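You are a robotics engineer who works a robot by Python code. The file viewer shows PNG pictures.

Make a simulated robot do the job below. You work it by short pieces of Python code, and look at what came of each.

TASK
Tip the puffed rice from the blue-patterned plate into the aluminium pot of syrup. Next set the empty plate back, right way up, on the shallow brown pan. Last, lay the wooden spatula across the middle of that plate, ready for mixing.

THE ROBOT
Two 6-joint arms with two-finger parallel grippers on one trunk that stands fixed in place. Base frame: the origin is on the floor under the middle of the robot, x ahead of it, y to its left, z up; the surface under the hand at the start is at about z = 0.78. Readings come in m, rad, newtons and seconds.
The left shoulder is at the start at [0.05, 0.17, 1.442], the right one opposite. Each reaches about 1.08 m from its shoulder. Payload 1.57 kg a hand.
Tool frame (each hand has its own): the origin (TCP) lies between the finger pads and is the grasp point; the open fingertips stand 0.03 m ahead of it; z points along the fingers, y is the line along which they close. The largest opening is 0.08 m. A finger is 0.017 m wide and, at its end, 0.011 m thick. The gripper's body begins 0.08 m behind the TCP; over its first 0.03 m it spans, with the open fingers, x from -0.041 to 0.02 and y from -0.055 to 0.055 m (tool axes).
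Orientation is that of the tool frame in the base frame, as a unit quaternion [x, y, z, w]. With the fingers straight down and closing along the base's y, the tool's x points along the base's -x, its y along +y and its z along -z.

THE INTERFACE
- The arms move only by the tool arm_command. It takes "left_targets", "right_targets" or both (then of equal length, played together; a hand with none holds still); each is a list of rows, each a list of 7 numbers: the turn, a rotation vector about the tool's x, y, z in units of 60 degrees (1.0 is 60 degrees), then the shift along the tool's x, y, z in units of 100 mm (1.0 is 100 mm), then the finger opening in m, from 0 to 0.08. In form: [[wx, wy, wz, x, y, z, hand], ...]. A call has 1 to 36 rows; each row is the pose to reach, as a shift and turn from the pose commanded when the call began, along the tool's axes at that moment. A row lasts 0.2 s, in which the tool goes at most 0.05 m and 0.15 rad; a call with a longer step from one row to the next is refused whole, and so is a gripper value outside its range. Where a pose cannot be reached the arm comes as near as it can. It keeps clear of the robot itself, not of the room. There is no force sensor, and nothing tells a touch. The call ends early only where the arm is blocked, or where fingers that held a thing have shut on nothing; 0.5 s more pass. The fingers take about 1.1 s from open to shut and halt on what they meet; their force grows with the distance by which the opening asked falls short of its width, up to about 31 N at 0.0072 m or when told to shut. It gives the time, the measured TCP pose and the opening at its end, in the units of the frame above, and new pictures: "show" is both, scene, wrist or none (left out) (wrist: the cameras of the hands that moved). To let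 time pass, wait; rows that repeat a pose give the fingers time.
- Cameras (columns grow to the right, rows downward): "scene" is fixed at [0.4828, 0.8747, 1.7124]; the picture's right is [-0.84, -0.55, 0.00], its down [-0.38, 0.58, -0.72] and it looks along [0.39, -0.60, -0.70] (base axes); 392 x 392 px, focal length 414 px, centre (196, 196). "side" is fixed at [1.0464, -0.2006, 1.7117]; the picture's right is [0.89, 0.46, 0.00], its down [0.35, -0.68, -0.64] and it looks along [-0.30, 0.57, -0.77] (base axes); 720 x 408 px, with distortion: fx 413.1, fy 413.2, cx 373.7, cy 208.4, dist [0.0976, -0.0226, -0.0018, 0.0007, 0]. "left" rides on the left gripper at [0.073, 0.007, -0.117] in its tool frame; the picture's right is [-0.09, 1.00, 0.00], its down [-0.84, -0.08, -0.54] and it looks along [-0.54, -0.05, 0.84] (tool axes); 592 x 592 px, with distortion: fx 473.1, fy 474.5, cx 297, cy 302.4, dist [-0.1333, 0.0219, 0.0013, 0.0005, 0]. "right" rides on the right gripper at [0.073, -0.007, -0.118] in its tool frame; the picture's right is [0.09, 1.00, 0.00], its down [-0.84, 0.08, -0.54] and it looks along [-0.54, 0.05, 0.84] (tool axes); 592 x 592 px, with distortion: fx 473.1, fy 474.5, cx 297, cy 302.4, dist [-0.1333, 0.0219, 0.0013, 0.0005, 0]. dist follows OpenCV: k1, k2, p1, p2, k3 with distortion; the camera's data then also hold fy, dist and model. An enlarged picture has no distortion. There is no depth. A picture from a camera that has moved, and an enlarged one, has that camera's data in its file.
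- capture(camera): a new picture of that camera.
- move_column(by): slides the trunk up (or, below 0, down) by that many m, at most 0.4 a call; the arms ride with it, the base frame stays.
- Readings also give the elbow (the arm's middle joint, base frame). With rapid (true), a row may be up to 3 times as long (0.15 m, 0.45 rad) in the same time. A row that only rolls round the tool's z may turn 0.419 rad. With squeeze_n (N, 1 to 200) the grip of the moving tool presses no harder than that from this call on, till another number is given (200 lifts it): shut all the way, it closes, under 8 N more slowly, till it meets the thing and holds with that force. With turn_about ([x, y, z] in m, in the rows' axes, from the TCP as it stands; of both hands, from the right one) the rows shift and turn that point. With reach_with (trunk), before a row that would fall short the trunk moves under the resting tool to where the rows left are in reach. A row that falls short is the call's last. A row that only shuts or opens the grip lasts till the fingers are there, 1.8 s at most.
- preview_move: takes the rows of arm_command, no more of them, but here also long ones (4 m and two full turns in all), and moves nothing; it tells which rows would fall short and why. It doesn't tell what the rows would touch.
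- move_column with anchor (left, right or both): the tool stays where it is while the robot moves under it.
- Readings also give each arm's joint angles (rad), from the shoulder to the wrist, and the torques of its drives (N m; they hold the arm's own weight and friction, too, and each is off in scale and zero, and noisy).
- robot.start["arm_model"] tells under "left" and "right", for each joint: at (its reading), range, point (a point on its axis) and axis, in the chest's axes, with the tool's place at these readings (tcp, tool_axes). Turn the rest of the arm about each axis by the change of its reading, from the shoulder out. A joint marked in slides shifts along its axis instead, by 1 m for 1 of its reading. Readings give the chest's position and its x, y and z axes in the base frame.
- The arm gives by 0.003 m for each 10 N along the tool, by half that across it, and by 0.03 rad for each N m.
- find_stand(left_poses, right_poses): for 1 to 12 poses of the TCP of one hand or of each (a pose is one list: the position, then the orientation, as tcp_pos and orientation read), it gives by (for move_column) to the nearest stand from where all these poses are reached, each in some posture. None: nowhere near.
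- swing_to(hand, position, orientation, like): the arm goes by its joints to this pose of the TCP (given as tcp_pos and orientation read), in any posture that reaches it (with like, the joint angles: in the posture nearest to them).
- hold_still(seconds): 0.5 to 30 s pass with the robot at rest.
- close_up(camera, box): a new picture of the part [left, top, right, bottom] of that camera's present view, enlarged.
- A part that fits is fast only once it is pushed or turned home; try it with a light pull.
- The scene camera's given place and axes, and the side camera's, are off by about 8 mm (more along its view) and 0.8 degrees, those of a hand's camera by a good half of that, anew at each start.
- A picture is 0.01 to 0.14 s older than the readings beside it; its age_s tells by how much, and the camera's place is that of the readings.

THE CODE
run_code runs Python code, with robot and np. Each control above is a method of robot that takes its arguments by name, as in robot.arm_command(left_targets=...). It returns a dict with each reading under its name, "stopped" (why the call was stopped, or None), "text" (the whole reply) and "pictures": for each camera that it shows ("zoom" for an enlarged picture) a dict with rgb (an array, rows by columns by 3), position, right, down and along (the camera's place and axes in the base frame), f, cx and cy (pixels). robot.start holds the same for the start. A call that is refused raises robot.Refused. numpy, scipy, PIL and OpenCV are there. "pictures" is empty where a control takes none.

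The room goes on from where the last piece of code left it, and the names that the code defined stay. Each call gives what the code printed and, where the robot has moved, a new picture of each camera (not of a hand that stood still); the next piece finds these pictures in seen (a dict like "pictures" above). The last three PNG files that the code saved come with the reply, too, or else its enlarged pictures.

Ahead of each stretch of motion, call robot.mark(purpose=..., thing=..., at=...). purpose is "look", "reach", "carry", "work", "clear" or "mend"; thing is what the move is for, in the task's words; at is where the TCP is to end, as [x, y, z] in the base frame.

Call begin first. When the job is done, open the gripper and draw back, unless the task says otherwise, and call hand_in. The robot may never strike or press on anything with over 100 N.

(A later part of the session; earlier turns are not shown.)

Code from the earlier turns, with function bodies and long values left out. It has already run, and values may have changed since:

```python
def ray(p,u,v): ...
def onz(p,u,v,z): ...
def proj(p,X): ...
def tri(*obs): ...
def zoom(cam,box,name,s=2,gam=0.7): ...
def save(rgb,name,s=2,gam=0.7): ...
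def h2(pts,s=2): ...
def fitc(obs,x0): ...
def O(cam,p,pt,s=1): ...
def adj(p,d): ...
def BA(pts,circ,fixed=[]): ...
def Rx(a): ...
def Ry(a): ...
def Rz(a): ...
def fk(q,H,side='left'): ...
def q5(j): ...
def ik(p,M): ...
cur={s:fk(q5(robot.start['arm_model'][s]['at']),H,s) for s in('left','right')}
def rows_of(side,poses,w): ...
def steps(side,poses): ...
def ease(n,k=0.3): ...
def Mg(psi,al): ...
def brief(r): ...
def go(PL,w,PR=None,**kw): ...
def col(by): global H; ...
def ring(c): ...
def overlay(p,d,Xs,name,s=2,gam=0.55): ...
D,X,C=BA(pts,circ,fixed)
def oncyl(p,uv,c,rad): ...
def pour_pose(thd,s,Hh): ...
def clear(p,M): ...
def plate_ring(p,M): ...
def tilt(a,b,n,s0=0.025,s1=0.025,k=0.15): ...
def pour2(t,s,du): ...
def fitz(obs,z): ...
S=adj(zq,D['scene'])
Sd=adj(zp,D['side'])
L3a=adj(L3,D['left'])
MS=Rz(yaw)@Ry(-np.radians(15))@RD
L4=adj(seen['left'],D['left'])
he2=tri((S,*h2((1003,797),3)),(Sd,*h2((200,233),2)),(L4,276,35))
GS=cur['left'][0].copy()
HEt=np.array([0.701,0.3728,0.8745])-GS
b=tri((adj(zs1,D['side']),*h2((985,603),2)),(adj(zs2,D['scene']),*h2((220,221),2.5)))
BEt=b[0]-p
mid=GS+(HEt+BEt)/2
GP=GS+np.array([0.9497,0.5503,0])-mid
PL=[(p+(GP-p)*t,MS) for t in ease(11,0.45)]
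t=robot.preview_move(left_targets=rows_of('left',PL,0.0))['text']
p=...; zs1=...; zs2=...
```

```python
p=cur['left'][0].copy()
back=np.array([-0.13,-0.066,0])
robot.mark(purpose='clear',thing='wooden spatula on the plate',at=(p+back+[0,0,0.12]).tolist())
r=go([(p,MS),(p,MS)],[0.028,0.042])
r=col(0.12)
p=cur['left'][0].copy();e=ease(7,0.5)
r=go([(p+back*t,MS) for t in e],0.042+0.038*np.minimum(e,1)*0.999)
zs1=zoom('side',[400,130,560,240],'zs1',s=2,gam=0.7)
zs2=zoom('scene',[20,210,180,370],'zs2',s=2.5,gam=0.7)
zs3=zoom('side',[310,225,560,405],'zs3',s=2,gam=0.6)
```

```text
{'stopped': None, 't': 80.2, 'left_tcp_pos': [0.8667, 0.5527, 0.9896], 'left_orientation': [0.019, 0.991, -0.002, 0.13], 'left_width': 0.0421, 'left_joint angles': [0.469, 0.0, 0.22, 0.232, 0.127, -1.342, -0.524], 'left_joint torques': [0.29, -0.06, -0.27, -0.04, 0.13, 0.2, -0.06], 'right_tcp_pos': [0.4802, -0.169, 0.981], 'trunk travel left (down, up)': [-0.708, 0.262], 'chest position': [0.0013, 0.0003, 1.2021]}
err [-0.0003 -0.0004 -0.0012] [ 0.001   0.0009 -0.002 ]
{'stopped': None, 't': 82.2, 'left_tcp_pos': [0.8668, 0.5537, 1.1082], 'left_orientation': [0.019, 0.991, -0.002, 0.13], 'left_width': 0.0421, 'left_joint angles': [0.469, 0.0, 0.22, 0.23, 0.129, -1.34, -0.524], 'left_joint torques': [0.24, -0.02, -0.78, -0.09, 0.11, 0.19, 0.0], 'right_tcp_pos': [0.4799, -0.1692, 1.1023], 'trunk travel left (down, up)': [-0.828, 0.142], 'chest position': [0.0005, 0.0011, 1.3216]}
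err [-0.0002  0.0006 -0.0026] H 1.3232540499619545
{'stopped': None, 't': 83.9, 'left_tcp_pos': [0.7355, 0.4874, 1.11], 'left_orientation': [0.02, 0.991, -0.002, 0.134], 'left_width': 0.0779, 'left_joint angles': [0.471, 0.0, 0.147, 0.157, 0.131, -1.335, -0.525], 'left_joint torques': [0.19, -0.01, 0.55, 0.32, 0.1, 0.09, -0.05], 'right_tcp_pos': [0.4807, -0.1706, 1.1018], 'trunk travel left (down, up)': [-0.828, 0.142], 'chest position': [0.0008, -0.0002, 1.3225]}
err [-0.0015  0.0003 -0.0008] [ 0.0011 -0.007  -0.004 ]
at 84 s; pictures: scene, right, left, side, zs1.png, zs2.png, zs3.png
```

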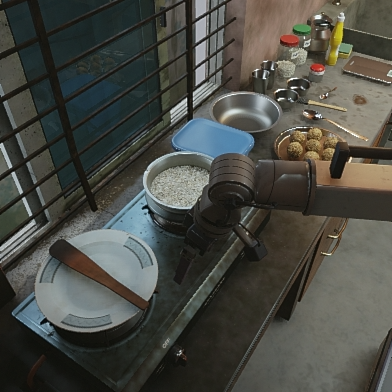

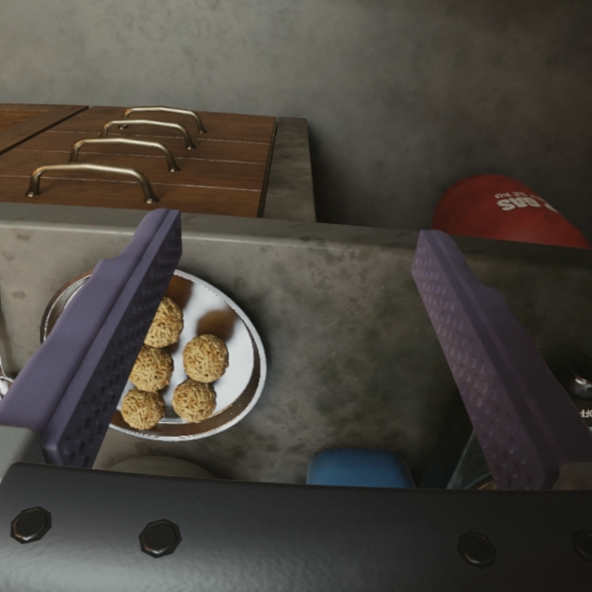

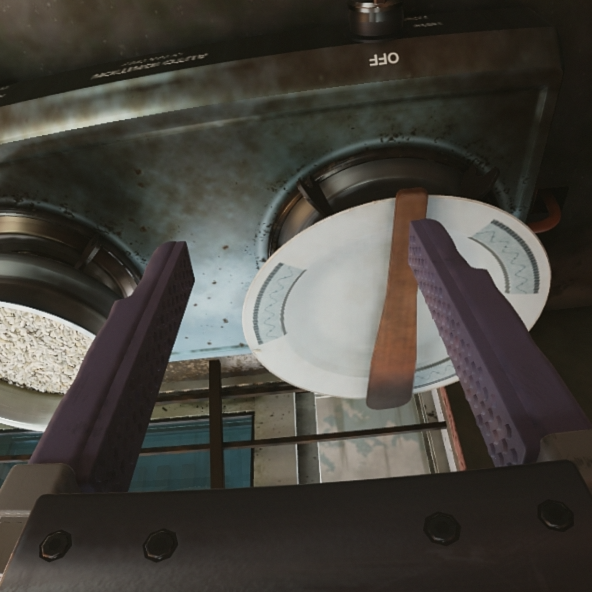

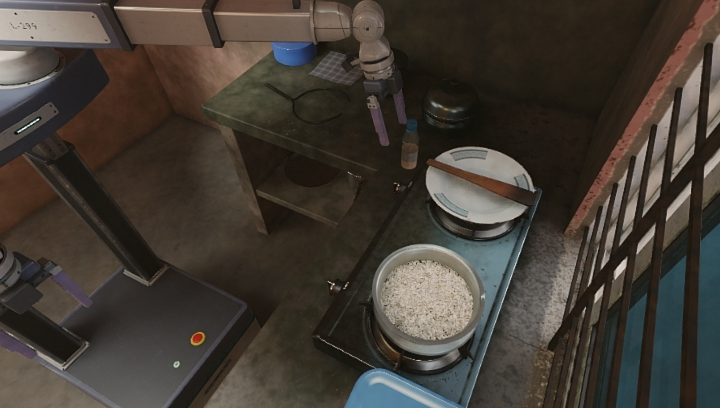

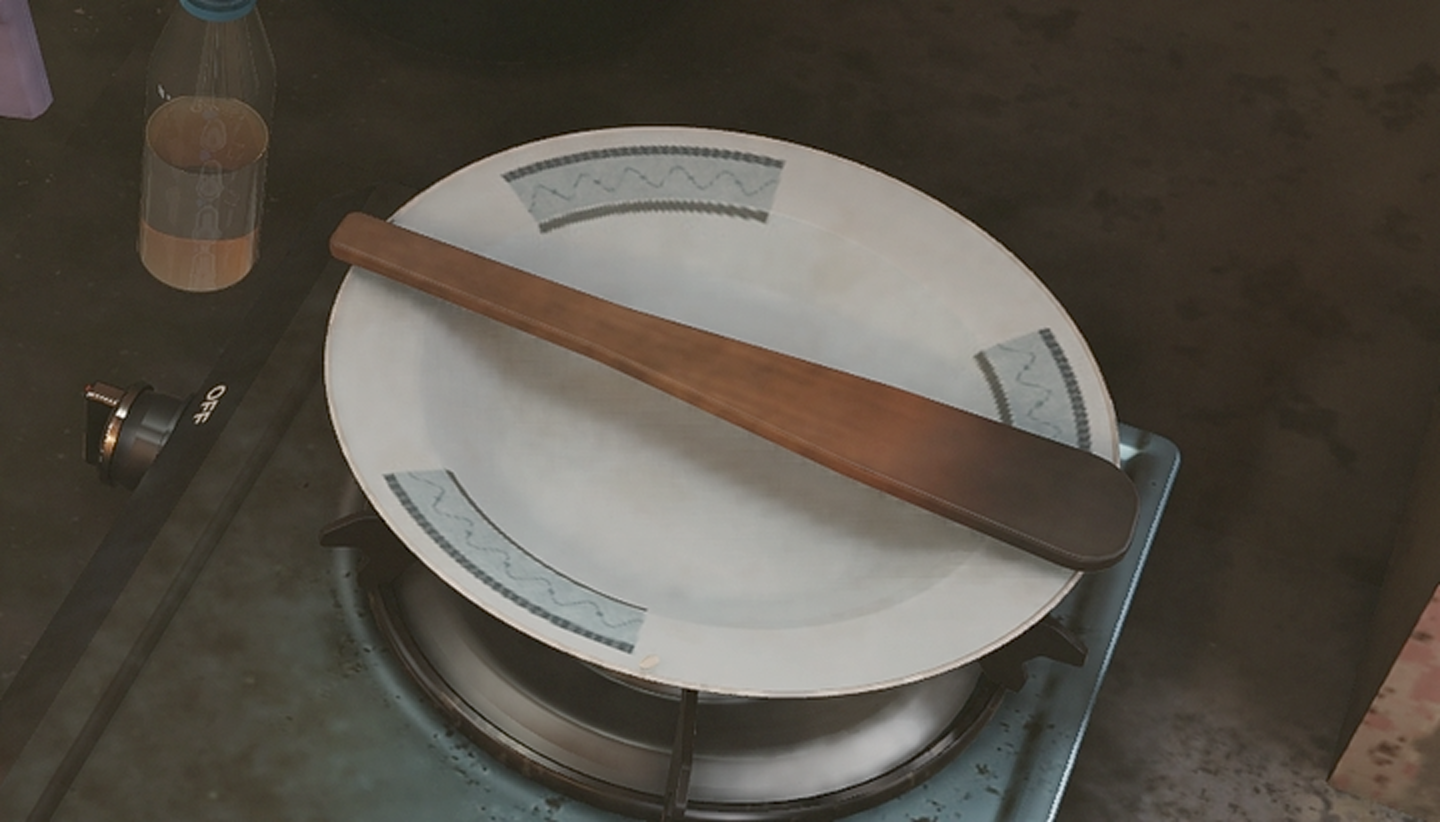

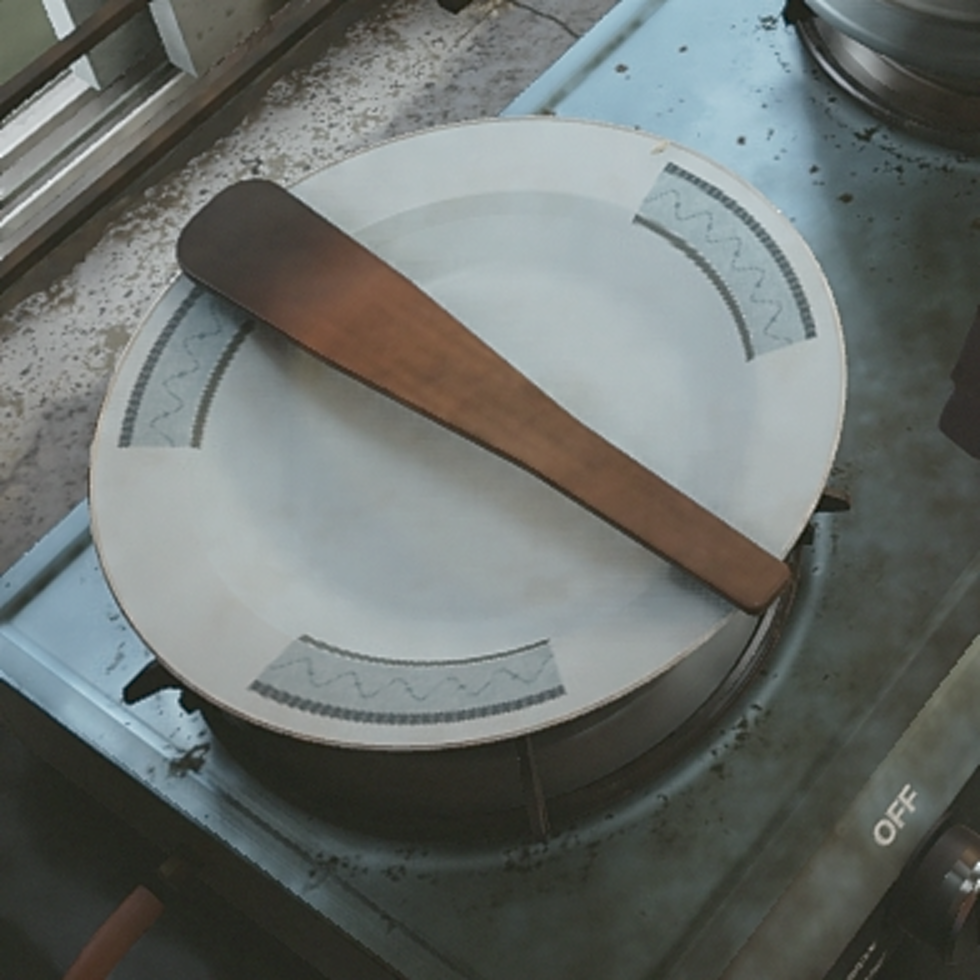

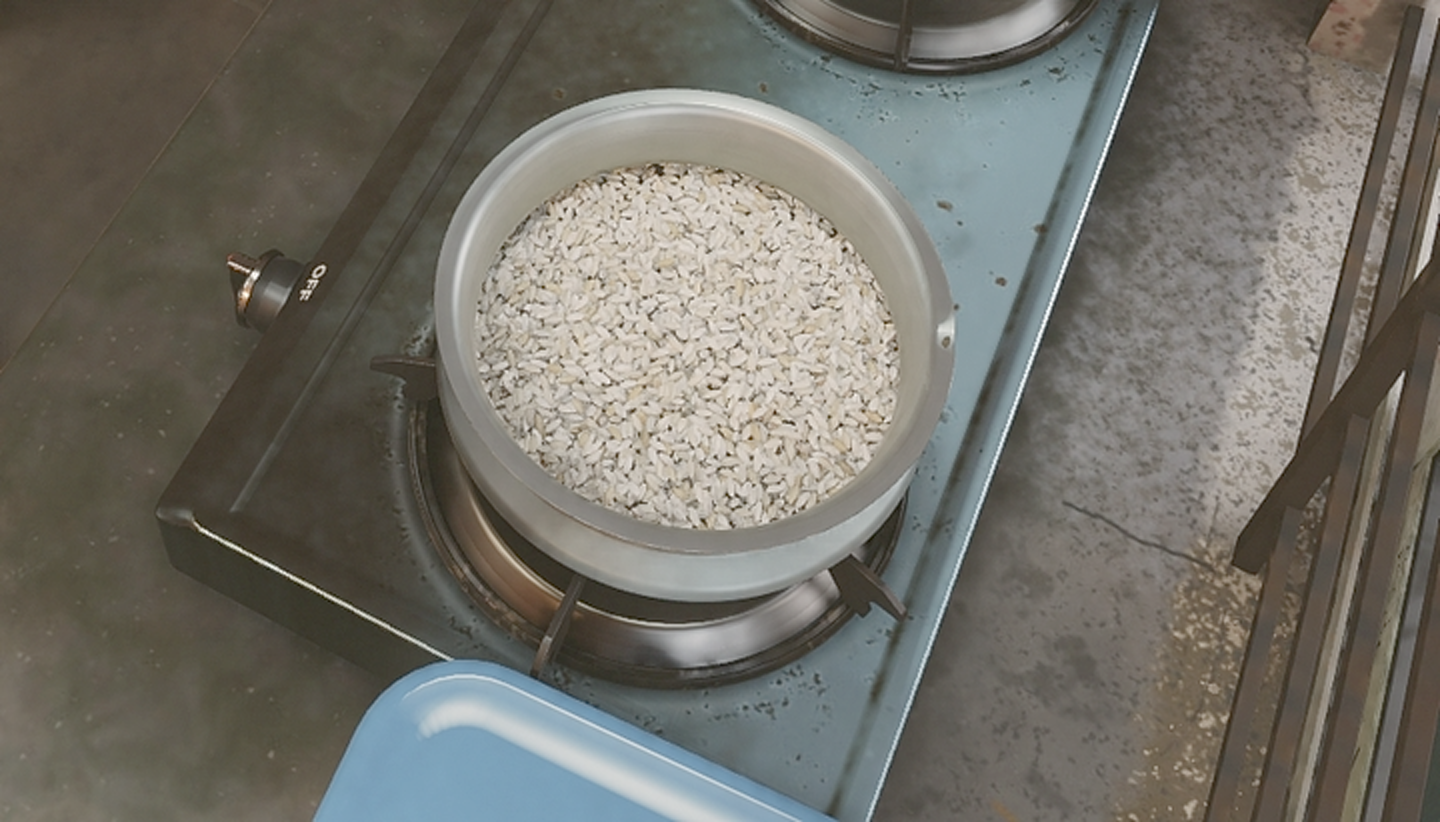

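Request:
hand_in()

```text
Handed in.
```

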